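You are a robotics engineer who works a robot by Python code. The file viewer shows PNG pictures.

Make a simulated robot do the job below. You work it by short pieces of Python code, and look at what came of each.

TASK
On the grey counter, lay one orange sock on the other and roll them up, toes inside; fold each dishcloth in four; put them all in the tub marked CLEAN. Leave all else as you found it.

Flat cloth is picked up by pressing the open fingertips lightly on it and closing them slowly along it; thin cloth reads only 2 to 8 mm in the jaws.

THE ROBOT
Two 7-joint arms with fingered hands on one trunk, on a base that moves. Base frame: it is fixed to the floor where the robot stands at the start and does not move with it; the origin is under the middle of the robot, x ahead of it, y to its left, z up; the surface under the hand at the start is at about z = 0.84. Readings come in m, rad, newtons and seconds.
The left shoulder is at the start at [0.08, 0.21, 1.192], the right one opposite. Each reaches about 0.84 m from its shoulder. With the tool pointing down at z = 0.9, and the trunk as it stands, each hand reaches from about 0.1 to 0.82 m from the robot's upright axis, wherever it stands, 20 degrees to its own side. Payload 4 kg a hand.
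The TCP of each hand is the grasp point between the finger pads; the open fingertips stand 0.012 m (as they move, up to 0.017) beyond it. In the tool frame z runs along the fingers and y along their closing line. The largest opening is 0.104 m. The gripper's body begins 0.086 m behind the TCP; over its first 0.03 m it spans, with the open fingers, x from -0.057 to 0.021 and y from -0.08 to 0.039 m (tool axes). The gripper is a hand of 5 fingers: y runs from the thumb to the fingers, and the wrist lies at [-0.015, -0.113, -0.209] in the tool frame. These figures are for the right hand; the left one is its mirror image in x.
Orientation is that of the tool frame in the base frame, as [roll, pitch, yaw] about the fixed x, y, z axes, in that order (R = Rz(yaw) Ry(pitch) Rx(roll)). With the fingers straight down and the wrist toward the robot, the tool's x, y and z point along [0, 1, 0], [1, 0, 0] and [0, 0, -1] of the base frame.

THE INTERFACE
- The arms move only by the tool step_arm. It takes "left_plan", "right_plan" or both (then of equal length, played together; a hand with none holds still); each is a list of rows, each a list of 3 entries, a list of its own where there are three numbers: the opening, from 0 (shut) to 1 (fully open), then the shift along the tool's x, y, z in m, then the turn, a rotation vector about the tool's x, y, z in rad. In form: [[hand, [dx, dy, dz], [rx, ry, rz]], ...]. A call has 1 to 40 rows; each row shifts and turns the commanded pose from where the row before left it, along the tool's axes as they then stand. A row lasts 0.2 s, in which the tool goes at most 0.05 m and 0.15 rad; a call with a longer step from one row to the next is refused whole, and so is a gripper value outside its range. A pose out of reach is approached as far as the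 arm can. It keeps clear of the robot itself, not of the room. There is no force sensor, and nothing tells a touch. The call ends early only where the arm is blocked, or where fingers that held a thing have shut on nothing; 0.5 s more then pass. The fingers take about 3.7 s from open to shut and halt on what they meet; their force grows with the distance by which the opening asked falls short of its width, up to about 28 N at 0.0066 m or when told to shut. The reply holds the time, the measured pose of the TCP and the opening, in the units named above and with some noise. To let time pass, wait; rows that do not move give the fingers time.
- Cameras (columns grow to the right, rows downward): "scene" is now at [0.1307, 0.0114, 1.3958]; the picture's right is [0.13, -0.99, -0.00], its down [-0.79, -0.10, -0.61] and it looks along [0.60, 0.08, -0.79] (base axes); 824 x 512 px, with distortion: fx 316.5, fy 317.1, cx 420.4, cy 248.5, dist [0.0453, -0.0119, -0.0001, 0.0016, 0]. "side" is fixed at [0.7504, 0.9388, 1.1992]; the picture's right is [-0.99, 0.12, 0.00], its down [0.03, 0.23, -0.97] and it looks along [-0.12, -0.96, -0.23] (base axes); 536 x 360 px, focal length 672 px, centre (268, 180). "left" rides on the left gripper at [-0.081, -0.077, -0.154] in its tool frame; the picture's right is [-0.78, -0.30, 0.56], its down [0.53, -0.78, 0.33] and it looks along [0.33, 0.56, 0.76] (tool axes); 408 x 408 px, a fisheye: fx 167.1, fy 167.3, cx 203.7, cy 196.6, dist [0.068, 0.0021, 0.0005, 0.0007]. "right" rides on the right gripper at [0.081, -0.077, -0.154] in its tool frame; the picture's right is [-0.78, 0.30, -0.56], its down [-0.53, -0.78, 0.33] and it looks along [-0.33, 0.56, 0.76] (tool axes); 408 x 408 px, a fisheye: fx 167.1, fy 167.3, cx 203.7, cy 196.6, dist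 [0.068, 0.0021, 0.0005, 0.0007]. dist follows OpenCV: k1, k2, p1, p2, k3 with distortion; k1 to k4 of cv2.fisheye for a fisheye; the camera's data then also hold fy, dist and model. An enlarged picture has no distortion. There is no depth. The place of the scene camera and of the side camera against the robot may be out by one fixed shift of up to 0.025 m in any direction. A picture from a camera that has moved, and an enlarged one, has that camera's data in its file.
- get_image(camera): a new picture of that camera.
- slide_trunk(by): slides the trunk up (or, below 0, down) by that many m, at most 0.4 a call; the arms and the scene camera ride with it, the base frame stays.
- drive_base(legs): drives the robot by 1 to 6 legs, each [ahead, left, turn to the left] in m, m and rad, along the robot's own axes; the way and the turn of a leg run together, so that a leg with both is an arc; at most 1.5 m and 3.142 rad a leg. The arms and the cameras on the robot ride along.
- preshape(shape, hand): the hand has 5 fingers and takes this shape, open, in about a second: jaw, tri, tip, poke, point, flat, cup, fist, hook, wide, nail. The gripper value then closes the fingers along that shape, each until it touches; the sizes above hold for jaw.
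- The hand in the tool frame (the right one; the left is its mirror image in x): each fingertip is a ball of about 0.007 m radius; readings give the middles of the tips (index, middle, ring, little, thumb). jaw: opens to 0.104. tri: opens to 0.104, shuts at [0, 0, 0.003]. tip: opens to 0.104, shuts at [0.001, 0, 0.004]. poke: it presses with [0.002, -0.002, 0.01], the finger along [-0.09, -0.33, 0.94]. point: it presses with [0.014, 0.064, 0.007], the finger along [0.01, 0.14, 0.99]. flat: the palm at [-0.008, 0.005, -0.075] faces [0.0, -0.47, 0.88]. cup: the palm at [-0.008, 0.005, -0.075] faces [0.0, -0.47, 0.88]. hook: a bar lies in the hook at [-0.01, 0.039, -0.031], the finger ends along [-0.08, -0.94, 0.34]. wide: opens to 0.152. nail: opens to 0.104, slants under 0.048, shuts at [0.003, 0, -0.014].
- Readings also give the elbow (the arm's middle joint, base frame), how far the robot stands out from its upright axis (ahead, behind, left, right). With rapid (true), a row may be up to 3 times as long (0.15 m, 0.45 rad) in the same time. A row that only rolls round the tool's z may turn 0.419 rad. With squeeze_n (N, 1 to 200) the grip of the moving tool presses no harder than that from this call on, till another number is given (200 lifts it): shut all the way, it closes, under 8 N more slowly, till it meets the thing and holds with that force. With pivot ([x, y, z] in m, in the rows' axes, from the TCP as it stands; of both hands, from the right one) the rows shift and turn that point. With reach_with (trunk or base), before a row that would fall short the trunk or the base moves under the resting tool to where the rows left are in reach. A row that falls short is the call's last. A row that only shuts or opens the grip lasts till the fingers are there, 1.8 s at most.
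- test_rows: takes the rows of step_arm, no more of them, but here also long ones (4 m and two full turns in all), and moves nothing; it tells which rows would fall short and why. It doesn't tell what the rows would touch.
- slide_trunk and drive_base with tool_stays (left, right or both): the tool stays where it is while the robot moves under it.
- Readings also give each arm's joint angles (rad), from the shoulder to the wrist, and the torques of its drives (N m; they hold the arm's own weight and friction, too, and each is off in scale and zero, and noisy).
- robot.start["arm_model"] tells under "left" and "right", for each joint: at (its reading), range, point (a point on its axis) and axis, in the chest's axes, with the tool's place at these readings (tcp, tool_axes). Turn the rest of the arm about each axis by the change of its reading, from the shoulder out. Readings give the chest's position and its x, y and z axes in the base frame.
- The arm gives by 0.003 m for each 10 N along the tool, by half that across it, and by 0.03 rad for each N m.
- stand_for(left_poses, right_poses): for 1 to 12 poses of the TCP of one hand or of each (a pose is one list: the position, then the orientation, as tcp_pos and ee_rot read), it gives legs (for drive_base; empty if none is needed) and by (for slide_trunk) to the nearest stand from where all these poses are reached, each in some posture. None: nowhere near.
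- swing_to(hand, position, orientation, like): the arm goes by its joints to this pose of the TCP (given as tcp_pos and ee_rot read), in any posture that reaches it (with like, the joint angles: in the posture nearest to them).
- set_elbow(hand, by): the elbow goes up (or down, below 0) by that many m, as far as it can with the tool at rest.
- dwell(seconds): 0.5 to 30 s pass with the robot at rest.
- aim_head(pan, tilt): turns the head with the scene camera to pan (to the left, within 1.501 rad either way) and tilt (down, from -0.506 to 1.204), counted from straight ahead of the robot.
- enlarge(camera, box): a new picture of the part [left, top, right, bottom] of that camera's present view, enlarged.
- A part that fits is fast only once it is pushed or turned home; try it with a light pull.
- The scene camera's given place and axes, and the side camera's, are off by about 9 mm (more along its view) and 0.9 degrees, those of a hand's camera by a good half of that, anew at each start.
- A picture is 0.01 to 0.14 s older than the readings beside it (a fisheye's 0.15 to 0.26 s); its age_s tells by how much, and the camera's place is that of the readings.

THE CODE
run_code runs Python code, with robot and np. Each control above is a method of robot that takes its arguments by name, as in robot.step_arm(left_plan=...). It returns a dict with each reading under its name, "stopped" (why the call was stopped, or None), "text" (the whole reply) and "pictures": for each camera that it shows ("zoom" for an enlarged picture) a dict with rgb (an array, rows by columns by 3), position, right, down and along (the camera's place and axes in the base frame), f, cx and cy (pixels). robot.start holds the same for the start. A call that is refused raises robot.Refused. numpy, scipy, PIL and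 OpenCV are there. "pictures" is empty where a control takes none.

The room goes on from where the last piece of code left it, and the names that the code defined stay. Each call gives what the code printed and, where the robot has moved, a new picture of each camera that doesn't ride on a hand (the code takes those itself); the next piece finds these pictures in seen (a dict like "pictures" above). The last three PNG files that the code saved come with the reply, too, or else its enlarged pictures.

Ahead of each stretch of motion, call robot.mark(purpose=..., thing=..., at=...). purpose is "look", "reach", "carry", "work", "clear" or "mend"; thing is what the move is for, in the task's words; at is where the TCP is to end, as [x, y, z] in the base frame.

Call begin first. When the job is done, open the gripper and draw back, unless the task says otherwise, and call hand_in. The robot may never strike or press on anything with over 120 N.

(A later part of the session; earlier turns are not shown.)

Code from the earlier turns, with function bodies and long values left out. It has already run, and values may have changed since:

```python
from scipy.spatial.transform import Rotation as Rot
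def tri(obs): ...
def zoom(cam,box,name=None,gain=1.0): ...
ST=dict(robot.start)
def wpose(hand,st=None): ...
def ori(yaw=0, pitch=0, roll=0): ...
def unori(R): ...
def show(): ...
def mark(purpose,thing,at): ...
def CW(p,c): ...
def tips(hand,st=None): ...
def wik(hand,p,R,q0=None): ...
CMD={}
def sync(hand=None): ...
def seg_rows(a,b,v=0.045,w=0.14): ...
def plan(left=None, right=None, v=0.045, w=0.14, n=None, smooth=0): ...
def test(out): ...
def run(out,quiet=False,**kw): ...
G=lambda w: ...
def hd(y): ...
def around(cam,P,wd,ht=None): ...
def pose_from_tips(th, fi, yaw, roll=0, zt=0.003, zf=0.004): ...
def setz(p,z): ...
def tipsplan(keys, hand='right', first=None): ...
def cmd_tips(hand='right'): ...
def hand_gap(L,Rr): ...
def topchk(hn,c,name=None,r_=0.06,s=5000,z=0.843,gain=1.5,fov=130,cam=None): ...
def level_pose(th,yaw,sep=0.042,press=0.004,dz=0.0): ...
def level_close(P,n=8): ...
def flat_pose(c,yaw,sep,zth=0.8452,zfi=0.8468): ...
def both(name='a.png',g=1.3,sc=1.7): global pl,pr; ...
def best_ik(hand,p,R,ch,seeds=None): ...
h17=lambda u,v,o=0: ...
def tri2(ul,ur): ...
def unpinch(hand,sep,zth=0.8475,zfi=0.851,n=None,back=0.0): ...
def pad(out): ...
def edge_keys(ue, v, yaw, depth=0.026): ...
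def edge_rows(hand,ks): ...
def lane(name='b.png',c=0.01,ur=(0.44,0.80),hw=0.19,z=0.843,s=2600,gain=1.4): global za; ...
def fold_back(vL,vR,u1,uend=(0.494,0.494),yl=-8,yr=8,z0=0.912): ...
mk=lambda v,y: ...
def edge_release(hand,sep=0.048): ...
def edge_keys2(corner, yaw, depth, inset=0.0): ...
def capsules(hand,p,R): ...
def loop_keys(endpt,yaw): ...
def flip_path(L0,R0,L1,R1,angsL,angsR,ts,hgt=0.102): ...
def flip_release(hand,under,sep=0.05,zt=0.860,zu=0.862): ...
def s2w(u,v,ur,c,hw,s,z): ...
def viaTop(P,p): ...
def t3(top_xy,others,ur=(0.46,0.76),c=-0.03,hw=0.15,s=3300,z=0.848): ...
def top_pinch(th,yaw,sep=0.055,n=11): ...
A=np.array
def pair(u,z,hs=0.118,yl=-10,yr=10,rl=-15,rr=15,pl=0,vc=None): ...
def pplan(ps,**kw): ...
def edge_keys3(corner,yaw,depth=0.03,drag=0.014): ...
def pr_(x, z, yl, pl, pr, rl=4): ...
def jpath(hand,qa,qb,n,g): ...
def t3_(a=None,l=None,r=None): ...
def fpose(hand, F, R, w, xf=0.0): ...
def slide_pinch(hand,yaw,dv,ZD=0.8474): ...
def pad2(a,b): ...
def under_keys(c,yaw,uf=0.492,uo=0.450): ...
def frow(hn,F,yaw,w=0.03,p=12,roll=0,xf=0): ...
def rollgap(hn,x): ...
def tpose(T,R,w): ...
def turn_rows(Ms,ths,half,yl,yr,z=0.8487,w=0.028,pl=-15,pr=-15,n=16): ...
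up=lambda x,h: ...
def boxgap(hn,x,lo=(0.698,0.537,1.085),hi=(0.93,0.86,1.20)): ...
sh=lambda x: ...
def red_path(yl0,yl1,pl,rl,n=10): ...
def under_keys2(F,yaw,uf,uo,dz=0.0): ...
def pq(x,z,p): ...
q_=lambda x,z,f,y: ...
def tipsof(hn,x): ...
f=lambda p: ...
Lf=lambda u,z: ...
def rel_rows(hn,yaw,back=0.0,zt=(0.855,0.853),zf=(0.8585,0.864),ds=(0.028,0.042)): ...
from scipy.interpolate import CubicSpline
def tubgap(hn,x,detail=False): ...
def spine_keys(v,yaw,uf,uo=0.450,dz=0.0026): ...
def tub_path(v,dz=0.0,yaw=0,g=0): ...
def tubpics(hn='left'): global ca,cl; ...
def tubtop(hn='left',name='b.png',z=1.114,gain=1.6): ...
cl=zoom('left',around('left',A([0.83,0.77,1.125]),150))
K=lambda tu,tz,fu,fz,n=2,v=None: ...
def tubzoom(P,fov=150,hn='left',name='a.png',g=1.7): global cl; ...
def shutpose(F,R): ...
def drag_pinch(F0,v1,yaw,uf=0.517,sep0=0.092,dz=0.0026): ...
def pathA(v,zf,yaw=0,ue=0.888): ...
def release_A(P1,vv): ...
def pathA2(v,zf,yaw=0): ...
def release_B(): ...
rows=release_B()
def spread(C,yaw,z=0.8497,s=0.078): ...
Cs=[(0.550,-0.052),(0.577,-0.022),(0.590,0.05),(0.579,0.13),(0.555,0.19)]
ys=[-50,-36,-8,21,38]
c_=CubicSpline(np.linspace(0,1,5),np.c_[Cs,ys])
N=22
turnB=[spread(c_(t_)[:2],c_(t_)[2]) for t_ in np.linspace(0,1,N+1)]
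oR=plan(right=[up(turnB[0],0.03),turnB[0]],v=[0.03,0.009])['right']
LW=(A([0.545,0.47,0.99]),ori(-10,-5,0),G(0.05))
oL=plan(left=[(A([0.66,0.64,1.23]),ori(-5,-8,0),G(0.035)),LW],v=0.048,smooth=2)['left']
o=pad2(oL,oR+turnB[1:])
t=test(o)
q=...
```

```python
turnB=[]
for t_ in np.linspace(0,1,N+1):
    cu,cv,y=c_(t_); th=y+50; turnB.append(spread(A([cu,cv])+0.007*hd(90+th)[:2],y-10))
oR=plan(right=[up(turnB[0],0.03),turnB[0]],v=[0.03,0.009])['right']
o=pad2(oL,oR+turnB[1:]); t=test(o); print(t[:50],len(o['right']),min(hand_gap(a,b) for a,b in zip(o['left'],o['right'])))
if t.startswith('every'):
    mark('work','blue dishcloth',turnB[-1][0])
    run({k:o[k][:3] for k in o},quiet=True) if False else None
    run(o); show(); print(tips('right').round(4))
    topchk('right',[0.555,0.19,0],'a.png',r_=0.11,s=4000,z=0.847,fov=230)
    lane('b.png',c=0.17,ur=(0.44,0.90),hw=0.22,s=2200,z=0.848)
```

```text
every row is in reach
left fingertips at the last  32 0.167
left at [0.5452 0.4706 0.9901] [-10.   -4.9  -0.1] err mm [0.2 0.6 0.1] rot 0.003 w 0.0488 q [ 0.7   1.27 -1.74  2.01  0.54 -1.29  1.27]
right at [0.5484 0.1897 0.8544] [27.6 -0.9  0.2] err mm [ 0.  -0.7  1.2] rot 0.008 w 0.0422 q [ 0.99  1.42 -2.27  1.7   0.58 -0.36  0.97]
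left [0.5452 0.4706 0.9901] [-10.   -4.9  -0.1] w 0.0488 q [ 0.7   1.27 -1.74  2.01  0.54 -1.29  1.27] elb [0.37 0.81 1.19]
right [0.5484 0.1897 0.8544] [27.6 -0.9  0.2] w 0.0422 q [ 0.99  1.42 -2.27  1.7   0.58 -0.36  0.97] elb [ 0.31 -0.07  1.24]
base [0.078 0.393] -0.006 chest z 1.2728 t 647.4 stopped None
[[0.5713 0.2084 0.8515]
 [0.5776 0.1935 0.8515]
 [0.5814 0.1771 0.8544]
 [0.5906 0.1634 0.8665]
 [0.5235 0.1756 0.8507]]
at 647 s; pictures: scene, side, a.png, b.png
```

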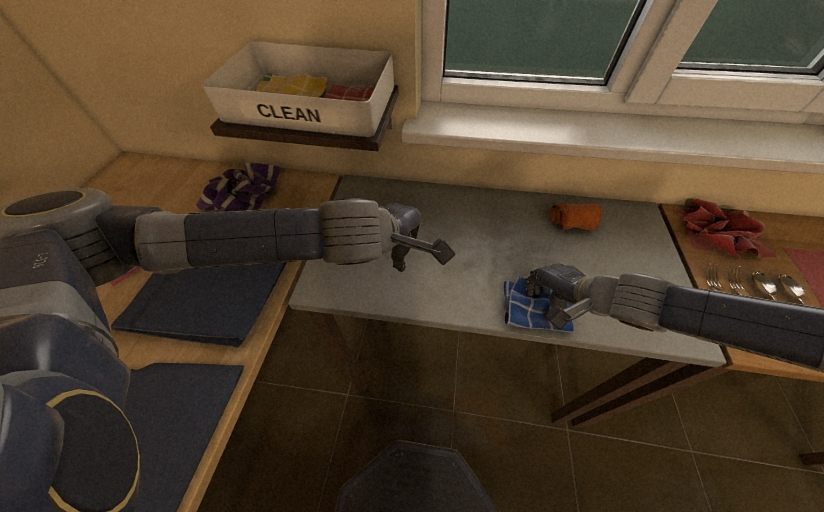

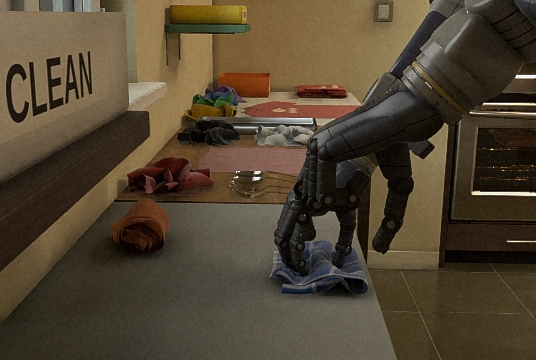

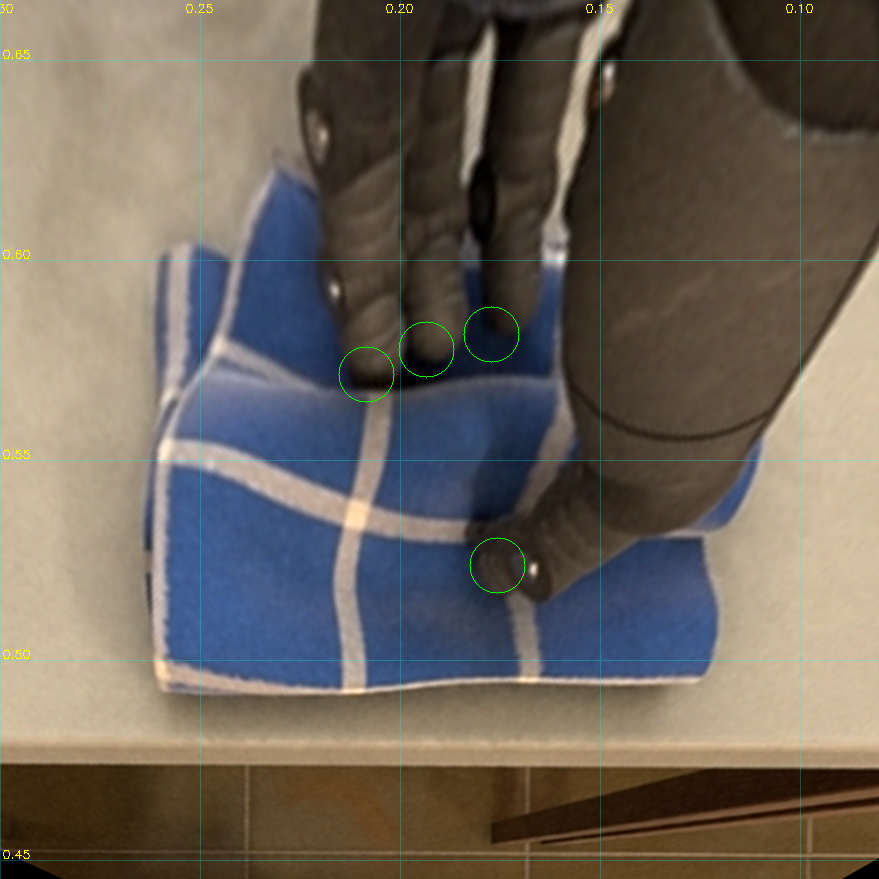

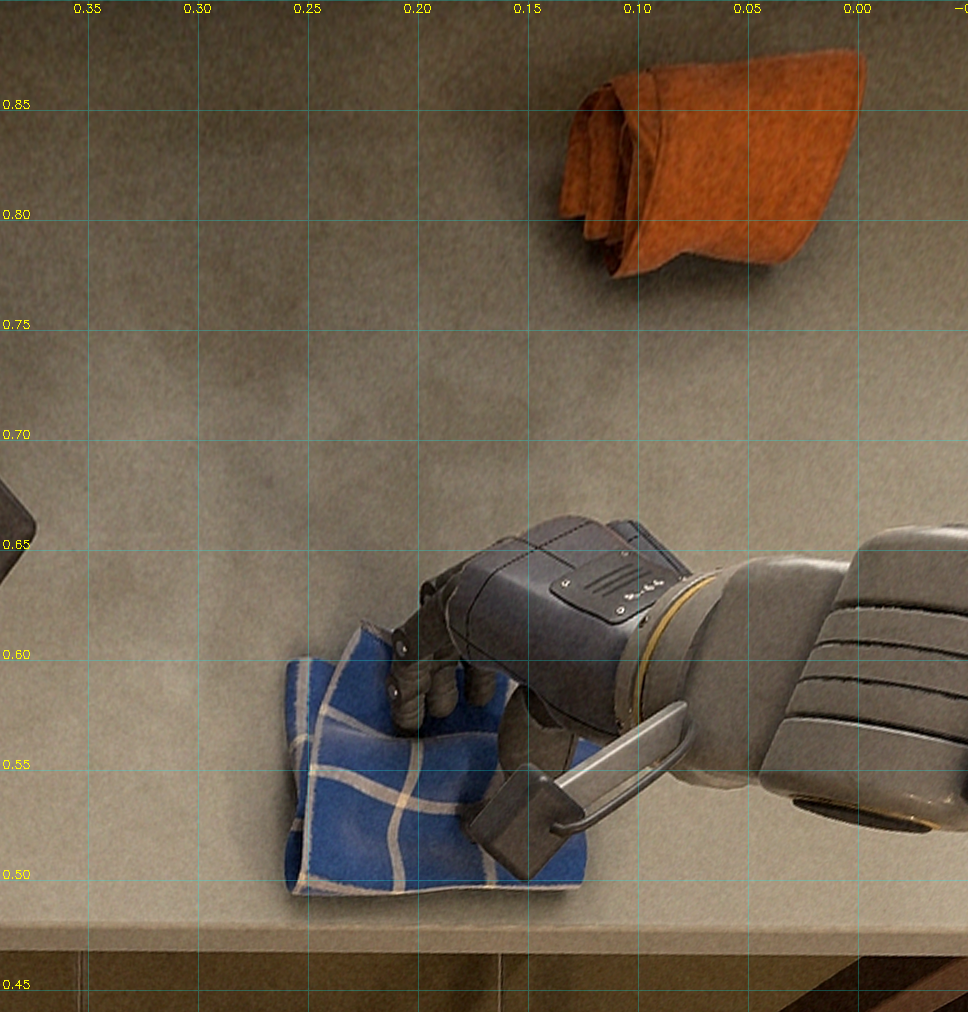

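```python
print(CMD['right'][2]*0.104)
p,R,g=CMD['right']
o={'right':[(p+[0.0005*k,0,0.0006],R,G(0.068)) for k in range(1,6)]}
mark('work','blue dishcloth',p); run(o,squeeze_n=200); print(tips('right').round(4))
topchk('right',[0.555,0.19,0],'a.png',r_=0.11,s=4000,z=0.847,fov=230);
```

```text
0.06280000000000002
right at [0.55   0.1901 0.8548] [27.6 -0.9  0.3] err mm [-0.9 -0.4  1. ] rot 0.009 w 0.0461 q [ 0.99  1.43 -2.27  1.7   0.59 -0.36  0.97]
[[0.5732 0.2083 0.8516]
 [0.5831 0.1965 0.8508]
 [0.5869 0.1783 0.8545]
 [0.5946 0.1657 0.8671]
 [0.5249 0.1781 0.8521]]
at 649 s; pictures: scene, side, a.png
```

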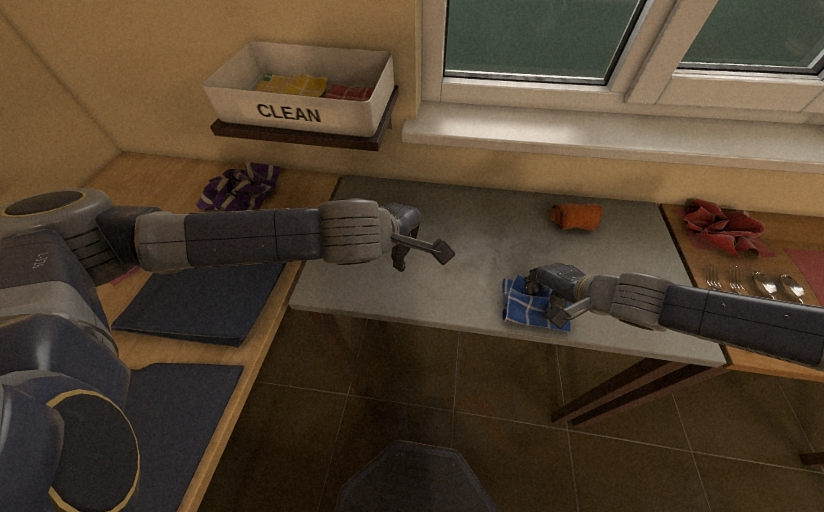

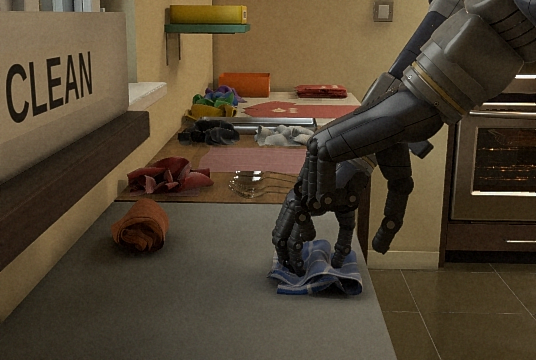

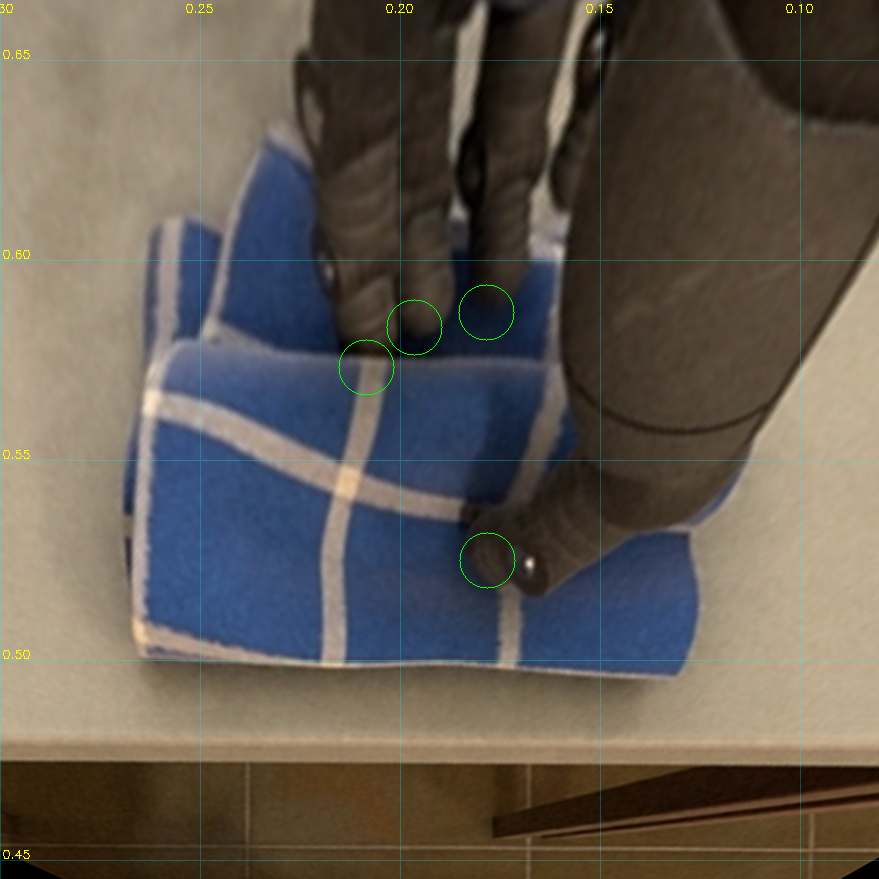

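```python
p,R,g=CMD['right']; CMD['right']=(p,R,G(0.048))
RS=(A([0.755,0.065,0.955]),ori(6,-15,0),G(0.08))
oR=plan(right=[(p+[0,0,0.035],R,G(0.048)),(A([0.64,0.13,0.935]),ori(18,-7,0),G(0.062)),RS],v=[0.015,0.035,0.03],smooth=1)['right']
LH=(A([0.492,0.225,0.895]),ori(-8,-14,0),G(0.058))
oL=plan(left=[CMD['left'],(A([0.51,0.33,0.93]),ori(-9,-10,0),G(0.055)),LH],v=[0.04,0.035,0.03],n=[3,0,0],smooth=1)['left']
o=pad2(oL,oR); t=test(o); gs=[float(hand_gap(a,b)) for a,b in zip(o['left'],o['right'])]; print(t[:50],gs)
if t.startswith('every') and min(gs)>0.03:
    mark('reach','blue dishcloth',[0.48,0.2,0.85]); run(o); show()
    topchk('left',[0.555,0.195,0],'a.png',r_=0.11,s=4000,z=0.848,fov=220)
    tubzoom([0.815,0.08,0.865],130,hn='right',name='b.png',g=1.3)
```

```text
every row is in reach
left fingertips at the last  [0.159, 0.153, 0.143, 0.125, 0.11, 0.105, 0.11, 0.12, 0.116, 0.118, 0.127, 0.142]
left at [0.4934 0.2255 0.8944] [ -8.  -13.9  -0. ] err mm [ 1.4  0.5 -0.6] rot 0.002 w 0.0565 q [-0.28  1.   -1.67  1.4   0.12 -1.5   1.74]
right at [0.7537 0.0617 0.9546] [  5.6 -14.8   0.5] err mm [-1.3 -3.3 -0.4] rot 0.01 w 0.0813 q [ 0.78  1.65 -2.29  1.16  1.   -0.1   1.05]
left [0.4934 0.2255 0.8944] [ -8.  -13.9  -0. ] w 0.0565 q [-0.28  1.   -1.67  1.4   0.12 -1.5   1.74] elb [0.41 0.55 1.11]
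right [0.7537 0.0617 0.9546] [  5.6 -14.8   0.5] w 0.0813 q [ 0.78  1.65 -2.29  1.16  1.   -0.1   1.05] elb [ 0.36 -0.04  1.31]
base [0.078 0.393] -0.006 chest z 1.2728 t 653.1 stopped None
at 653 s; pictures: scene, side, a.png, b.png
```

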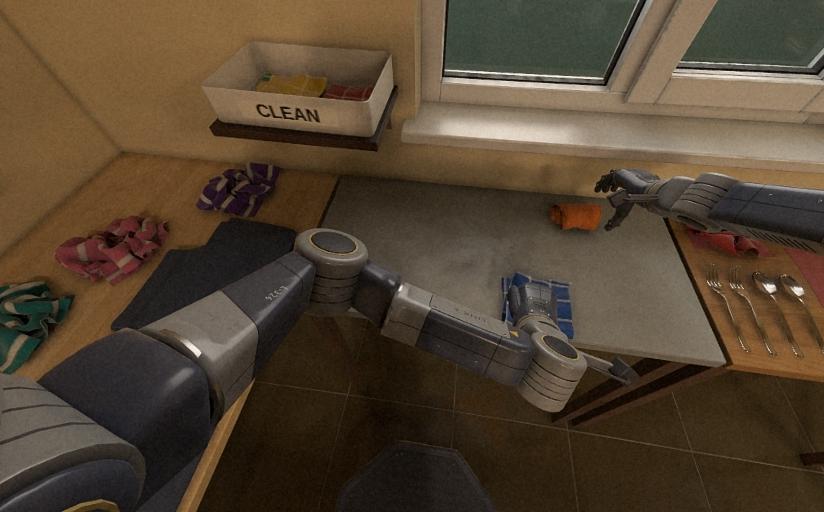

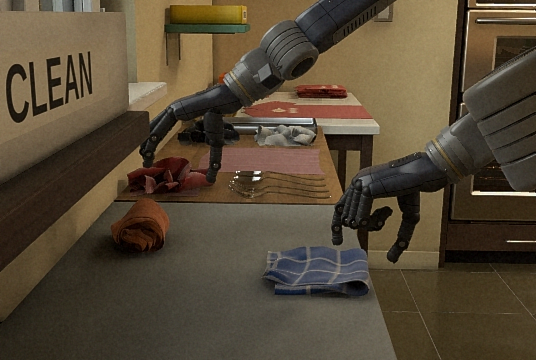

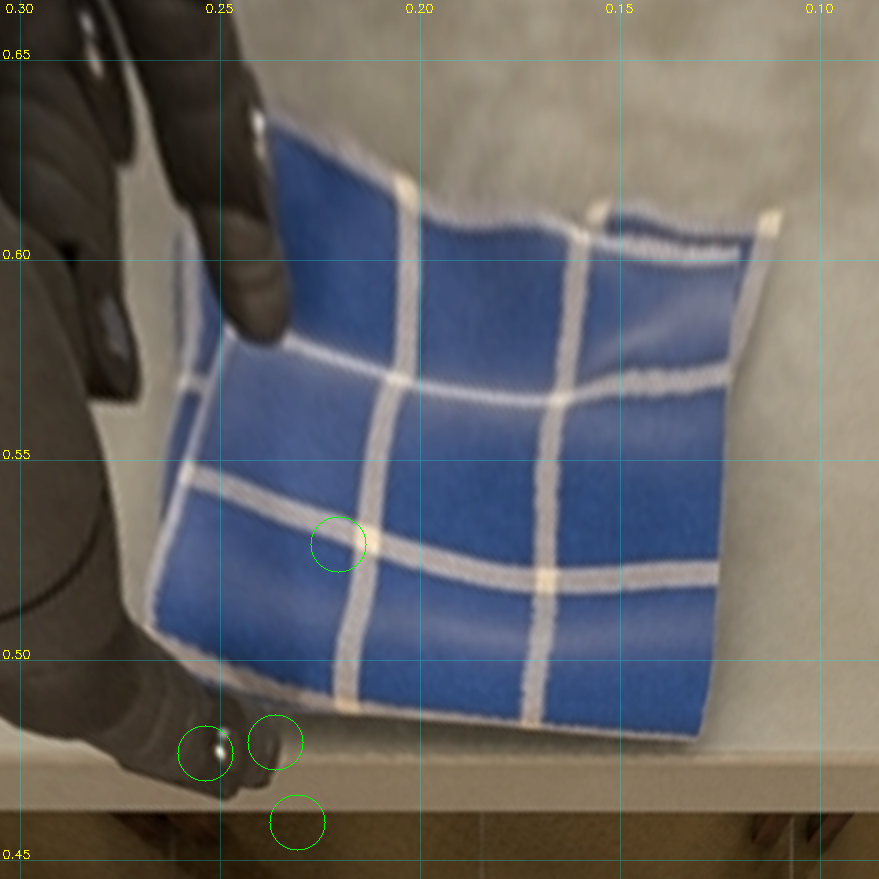

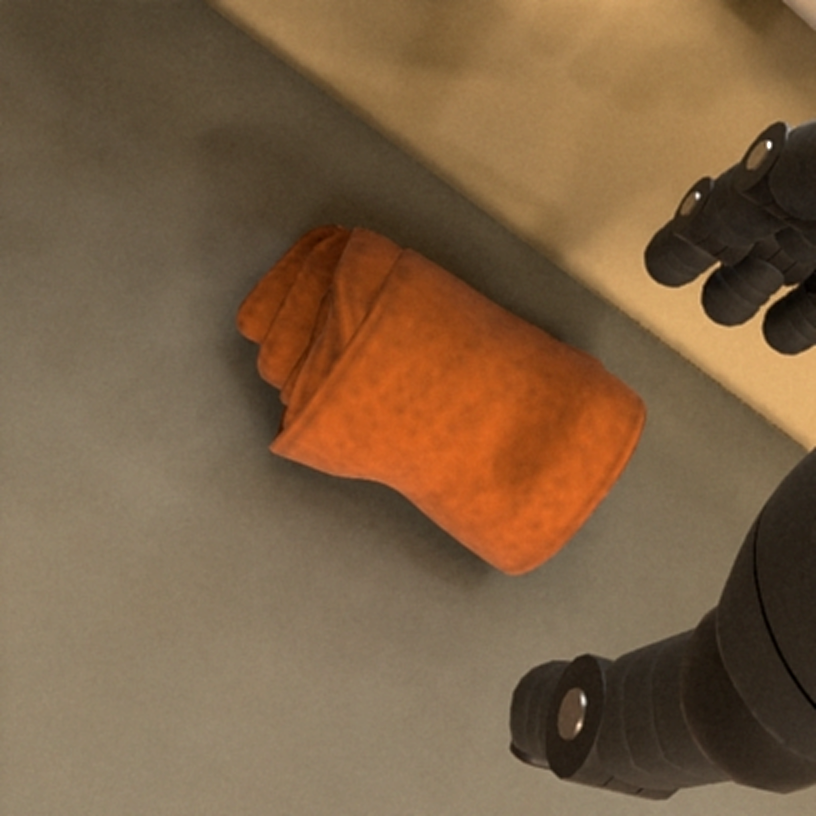

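```python
PL,rows=edge_rows('left',spine_keys(0.198,-7,0.514))
o=plan(left=[up(PL,0.025),PL]+rows+[(rows[-1][0],rows[-1][1],0)],v=[0.025,0.009]+[0.045]*(len(rows)+1)); t=test(o); print(t[:50],len(o['left']))
if t.startswith('every'):
    mark('reach','blue dishcloth',rows[-1][0]); run(o,squeeze_n=8); print(np.round(ST['left_fingertips'],4)[[0,4]])
    p,R=wpose('left')
    if Rot.from_matrix(R.T@CMD['left'][1]).magnitude()>0.02: sync('left')
    tubzoom(p,130,name='c.png',g=1.2)
    ws=[(A([0.491,0.199,0.89]),ori(-7,-26,0),0),(A([0.522,0.205,0.955]),ori(-6,-22,0),0),(A([0.545,0.25,1.0]),ori(-5,-18,0),0),(A([0.59,0.48,1.13]),ori(-2,-14,0),0)]
    o=plan(left=ws,v=[0.013,0.02,0.028,0.04],smooth=1); t=test(o); gs=[float(hand_gap(x,CMD['right'])) for x in o['left']]; print(t[:50],min(gs))
    if ST['left_gripper_width']>0.0015 and t.startswith('every') and min(gs)>0.025:
        mark('carry','blue dishcloth',[0.78,0.635,1.152]); run(o); print(np.round(ST['left_fingertips'],4)[[0,4]])
        P_=wpose('left')[0]
        ca=zoom('scene',around('scene',P_-[0,0,0.05],200),'b.png',1.3); tubzoom(P_-[0,0,0.06],150,name='a.png',g=1.3)
```

```text
every row is in reach
left fingertips at the last  17
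left at [0.4813 0.1991 0.8506] [ -7.  -27.9   0. ] err mm [1.8 0.1 0.5] rot 0.003 w 0.0091 q [-0.51  0.89 -1.75  1.15 -0.13 -1.53  1.99]
[[-0.0016  0.0087  0.0031]
 [-0.0009 -0.0092  0.0021]]
every row is in reach
left fingertips at the last  0.084
left at [0.5914 0.4805 1.1297] [ -2.2 -13.9  -0.1] err mm [ 1.4  0.5 -0.3] rot 0.005 w 0.0045 q [ 0.59  1.35 -1.28  2.    0.63 -1.61  1.15]
[[-0.0013  0.0071  0.0037]
 [-0.0001 -0.0075  0.0015]]
at 662 s; pictures: scene, side, c.png, b.png, a.png
```

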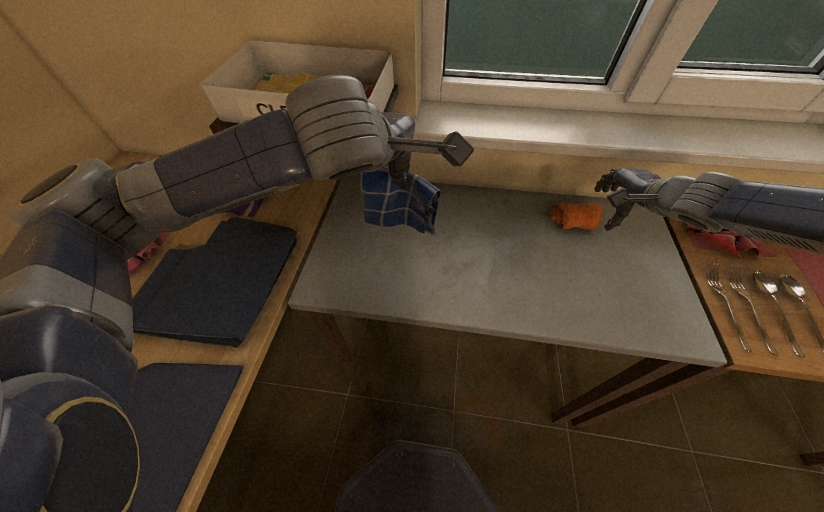

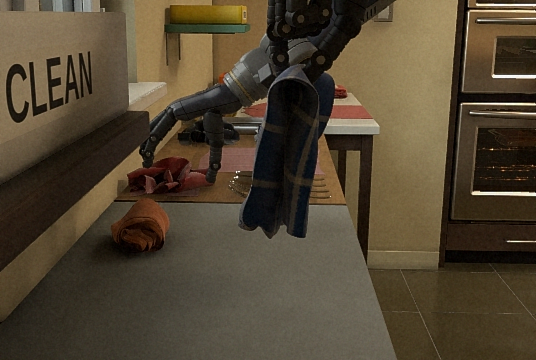

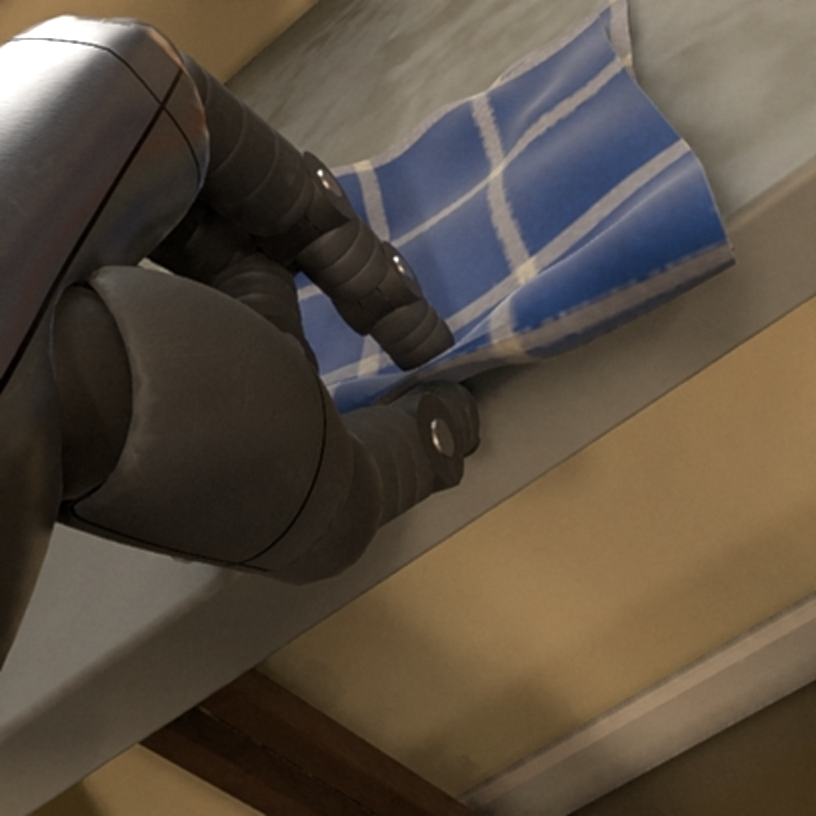

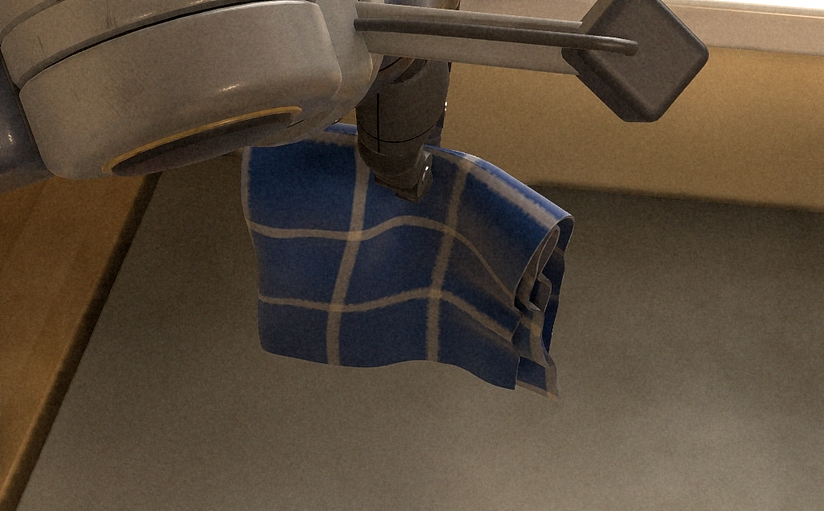

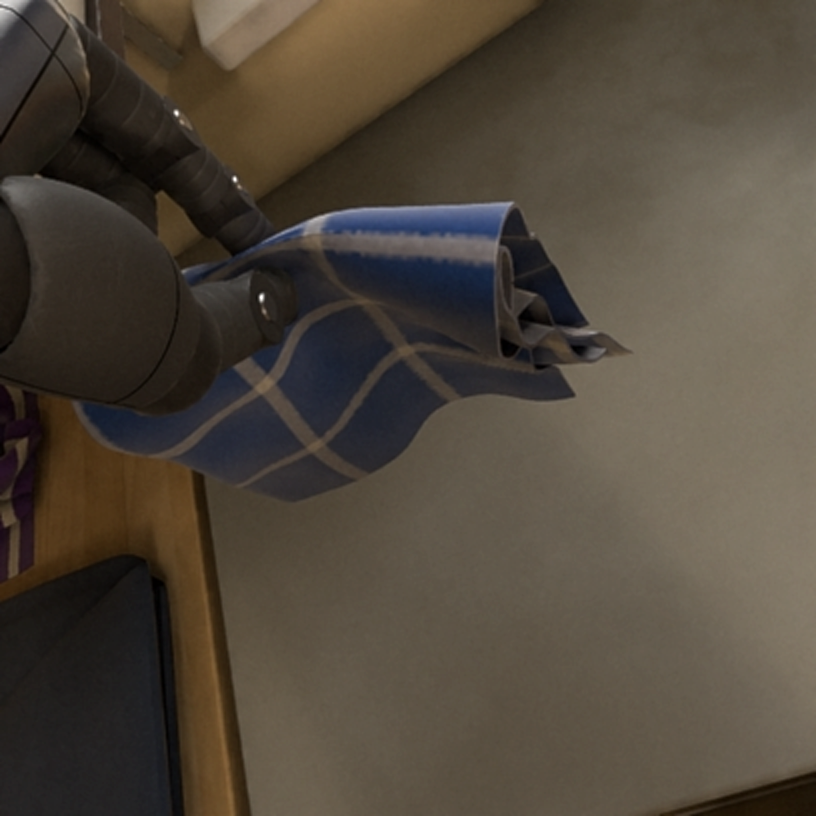

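```python
v_=0.636; o_=lambda pt: ori(0,pt,0)
ws=[(A([0.63,v_-0.025,1.29]),o_(-15),0),(A([0.72,v_,1.337]),o_(-17),0),(A([0.795,v_,1.332]),o_(-20),0),(A([0.838,v_,1.298]),o_(-24),0),(A([0.864,v_,1.272]),o_(-27),0),(A([0.862,v_,1.252]),o_(-27),0),(A([0.846,v_,1.234]),o_(-24),0),(A([0.820,v_,1.211]),o_(-18),0),
    (A([0.797,v_,1.187]),o_(-11),0),(A([0.783,v_,1.168]),o_(-5),0),(A([0.773,v_,1.154]),o_(-1),0)]
vs=[0.04,0.04,0.035,0.022,0.016,0.012,0.012,0.012,0.011,0.01,0.009]
print([tubgap('left',x) for x in ws])
o=plan(left=ws[:8],v=vs,smooth=1); t=test(o); print(t[:50])
if t.startswith('every') and min(tubgap('left',x) for x in o['left'])>0.008:
    run(o); tubzoom([0.84,0.635,1.15],150,g=1.5); ca=zoom('scene',[265,20,425,120],'c.png',1.4)
```

```text
[0.123, 0.143, 0.082, 0.042, 0.019, 0.021, 0.034, 0.056, 0.031, 0.013, -0.0]
every row is in reach
left fingertips at the last 
left at [0.8215 0.6362 1.2114] [  0.  -17.8   0.2] err mm [1.5 0.2 0.4] rot 0.005 w 0.0045 q [ 0.55  1.51 -1.01  1.05  0.84 -1.12  0.4 ]
at 670 s; pictures: scene, side, a.png, c.png
```

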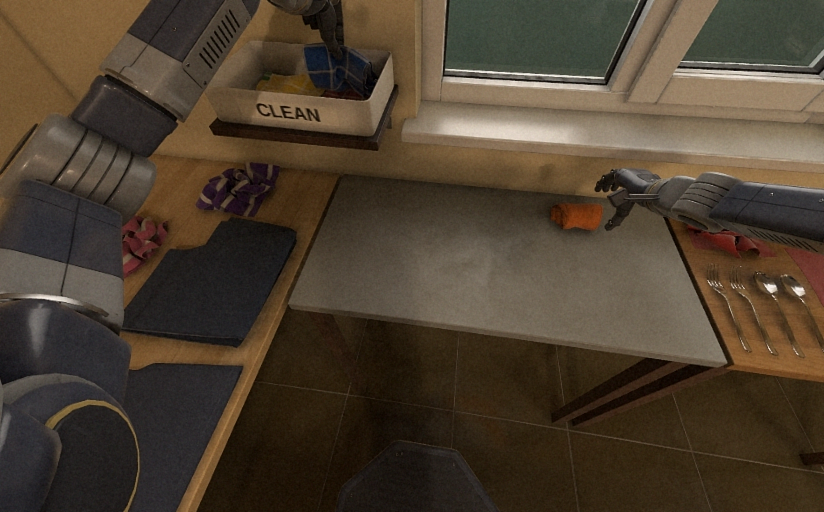

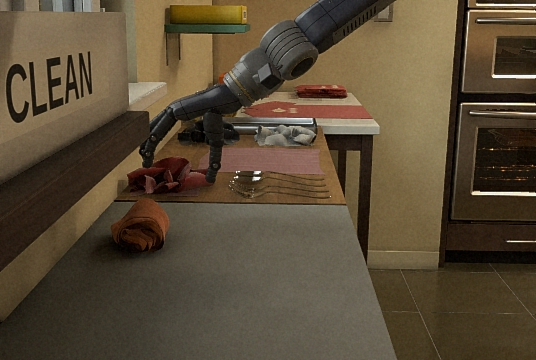

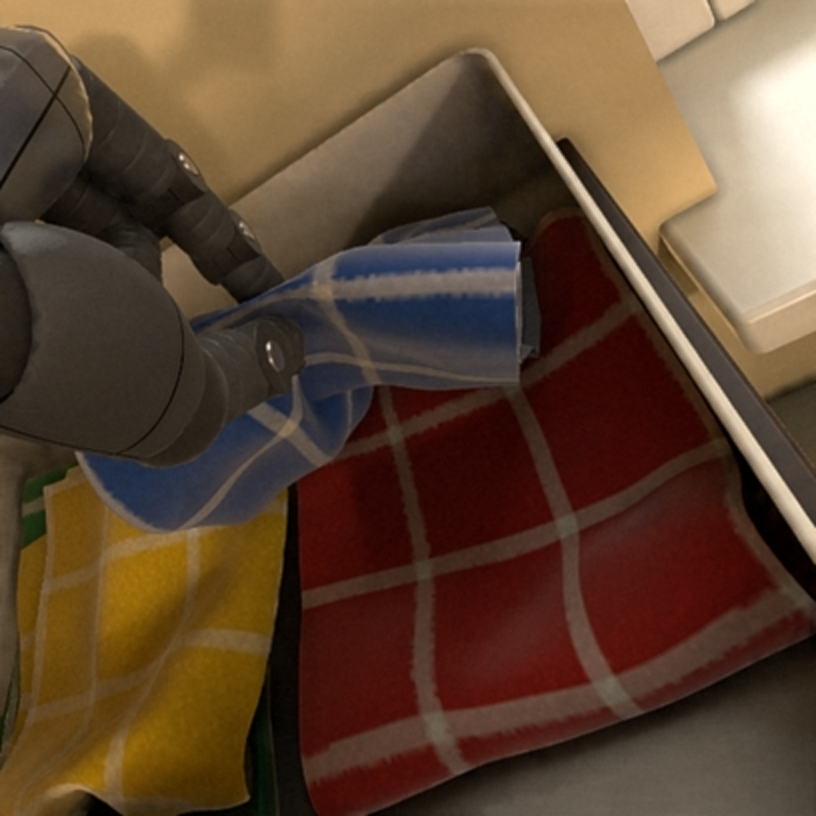

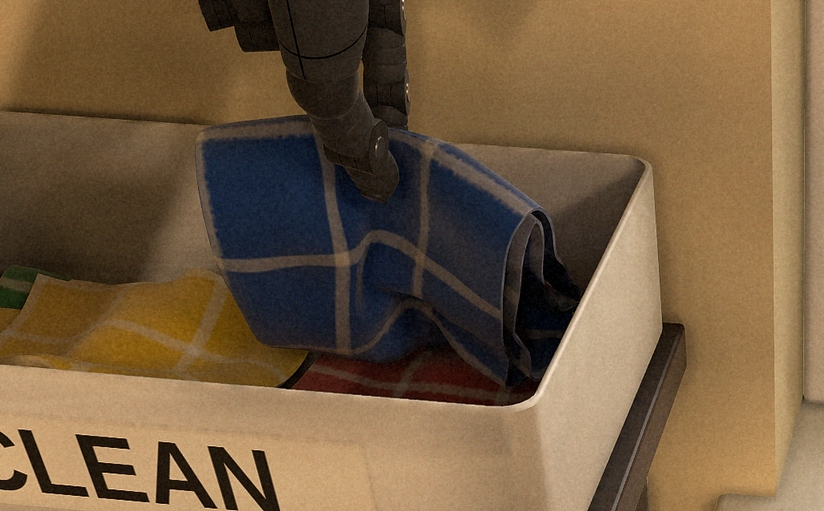

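```python
o=plan(left=[(x[0]+[0,0.002,0],x[1],0) for x in ws[8:]],v=[0.011,0.01,0.009],smooth=1); run(o)
tubzoom([0.82,0.635,1.135],180,g=1.6); ca=zoom('scene',[265,30,425,130],'c.png',1.4)
```

```text
left at [0.7743 0.6389 1.1543] [ 0.  -1.   0.2] err mm [1.3 0.9 0.3] rot 0.004 w 0.0045 q [ 0.55  1.49 -1.04  1.02  0.96 -1.35  0.36]
at 672 s; pictures: scene, side, a.png, c.png
```

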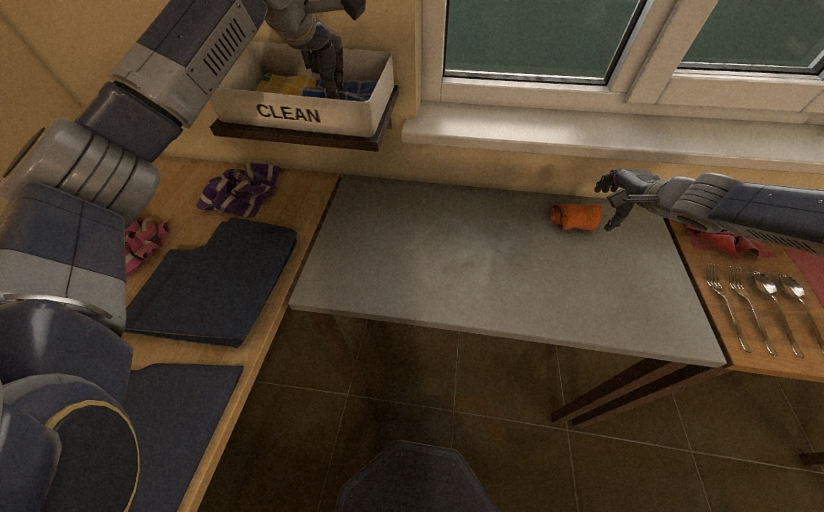

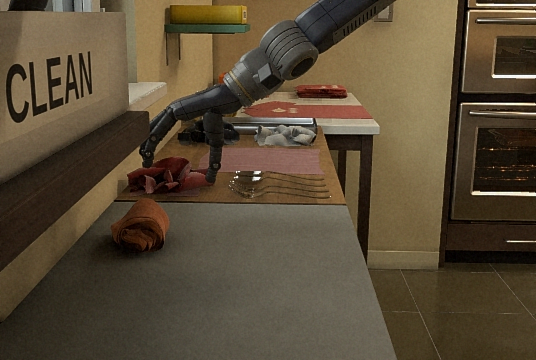

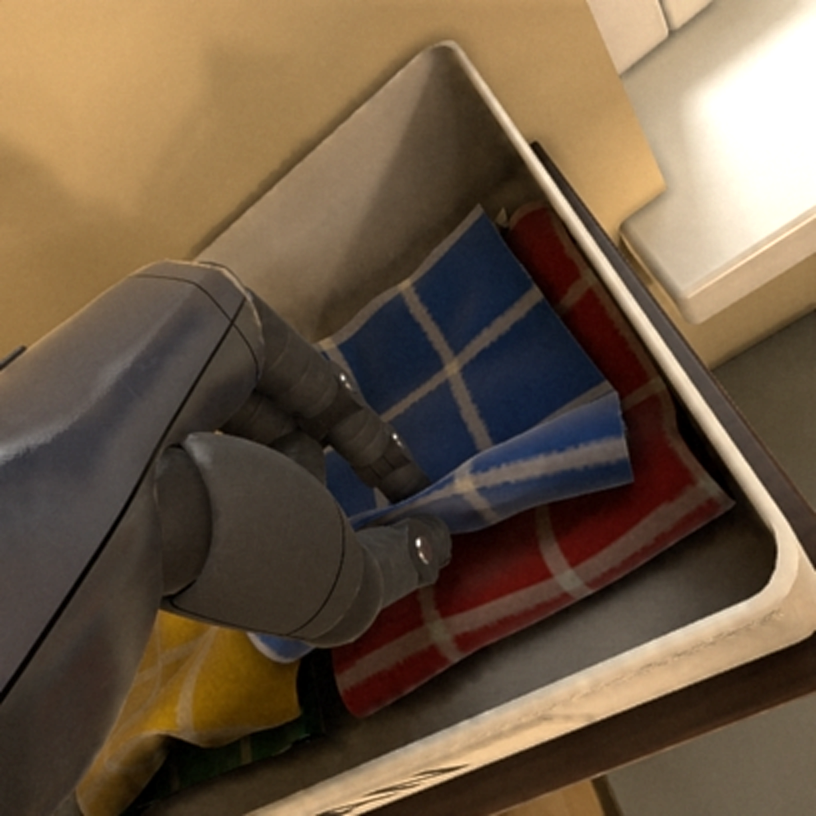

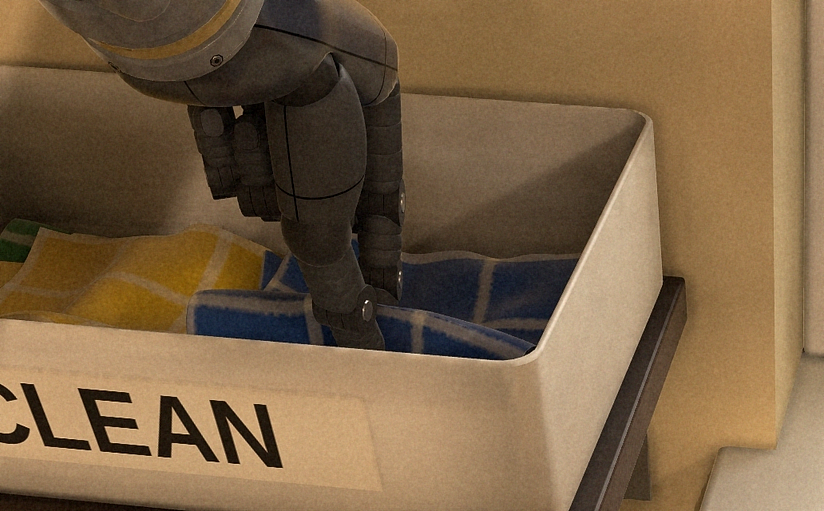

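```python
T1,F1=cmd_tips('left'); u,vv,z=CMD['left'][0]
ks=[(T1,F1,0,0),(A([u-0.019,vv,z+0.003]),A([u+0.008,vv,z-0.003]),0,3),(A([u-0.029,vv,z+0.011]),A([u-0.002,vv,z+0.002]),0,2),(A([u-0.033,vv,z+0.038]),A([u-0.005,vv,z+0.031]),0,3)]
rows=tipsplan(ks)
o=plan(left=rows+[(A([0.765,0.70,1.265]),ori(-2,-8,0),G(0.025))],v=0.03); t=test(o); print(t[:50],[unori(x[1])[1].round() for x in o['left']],[tubgap('left',x) for x in o['left']])
if t.startswith('every') and min(tubgap('left',x) for x in o['left'])>0.0:
    mark('clear','blue dishcloth',o['left'][-1][0]); run(o); tubzoom([0.81,0.66,1.13],150,g=1.6); tubtop(z=1.13,gain=1.5); ca=zoom('scene',[205,30,405,154],'c.png',1.4)
```

```text
every row is in reach
left fingertips at the last  [np.float64(4.0), np.float64(8.0), np.float64(10.0), np.float64(13.0), np.float64(16.0), np.float64(15.0), np.float64(13.0), np.float64(12.0), np.float64(7.0), np.float64(2.0), np.float64(-3.0), np.float64(-8.0)] [0.004, 0.006, 0.008, 0.01, 0.009, 0.01, 0.012, 0.014, 0.026, 0.042, 0.058, 0.074]
left at [0.7669 0.7004 1.2648] [-2.1 -7.9  0.2] err mm [ 1.9  0.4 -0.2] rot 0.004 w 0.0242 q [ 0.65  1.65 -0.9   0.98  1.07 -1.39  0.18]
at 675 s; pictures: scene, side, a.png, b.png, c.png
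```

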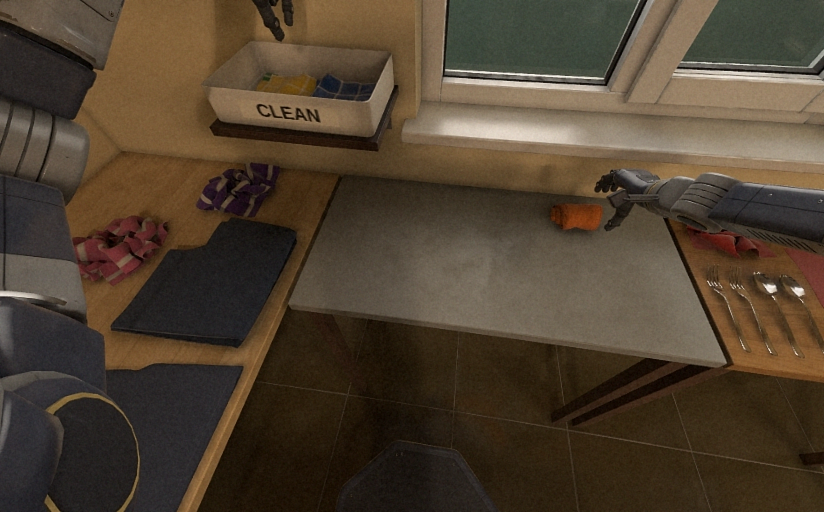

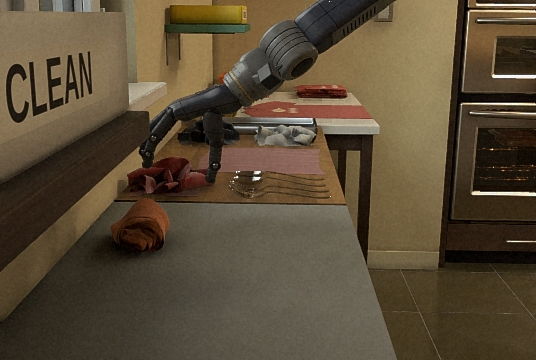

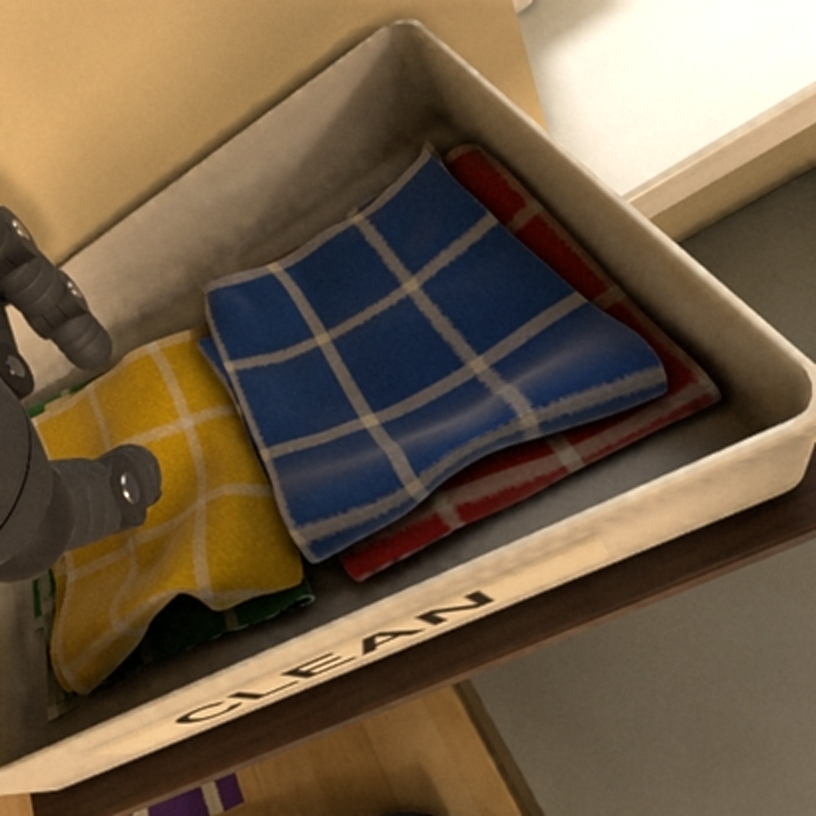

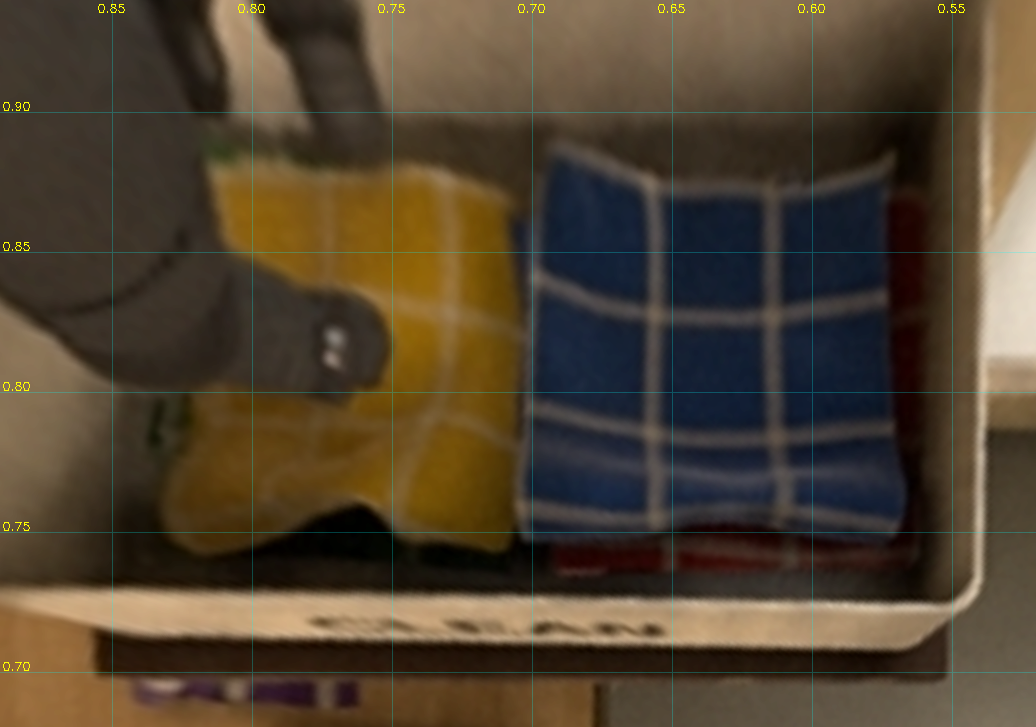

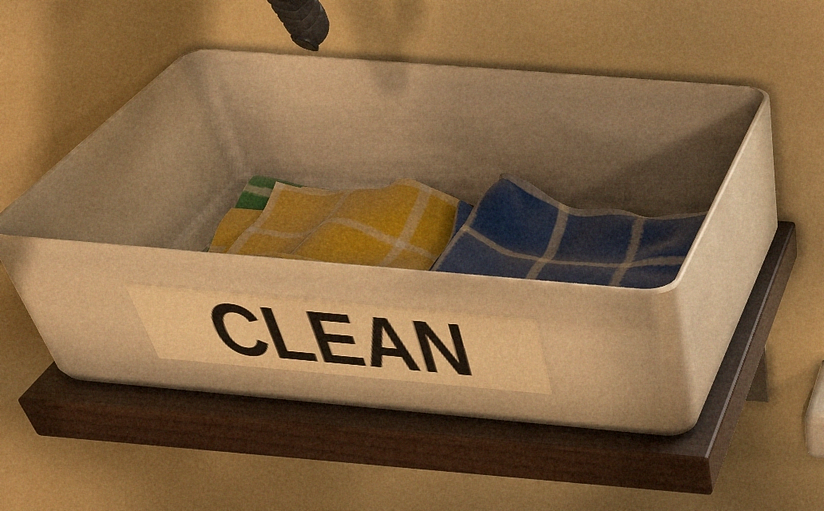

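```python
c1=CW(ca,'scene'); c2=CW(cl,'left')
for nm,a,b in [('b1',(541,258),(324,338)),('b2',(628,282),(412,287)),('bfar L',(501,175),(205,289)),('bfar1',(563,208),(277,266)),('y1',(403,248),(190,420))]:
    X,e=tri([(c1,a),(c2,A(b)/2-0.25)]); print(nm,X.round(3),e)
za=zoom('scene',around('scene',A([0.815,0.08,0.865]),90),'a.png',1.4)
zs=zoom('side',[80,175,200,275],'b.png',1.6)
topchk('right',[0.815,0.075,0],'c.png',r_=0.1,s=4000,z=0.868,fov=160,gain=1.2);
```

```text
b1 [0.827 0.655 1.129] [0.0001, 0.0001]
b2 [0.832 0.614 1.117] [0.0005, 0.0005]
bfar L [0.875 0.688 1.144] [0.001, 0.001]
bfar1 [0.871 0.656 1.132] [0.0, 0.0]
y1 [0.828 0.727 1.128] [0.0003, 0.0003]
at 675 s; pictures: a.png, b.png, c.png
```

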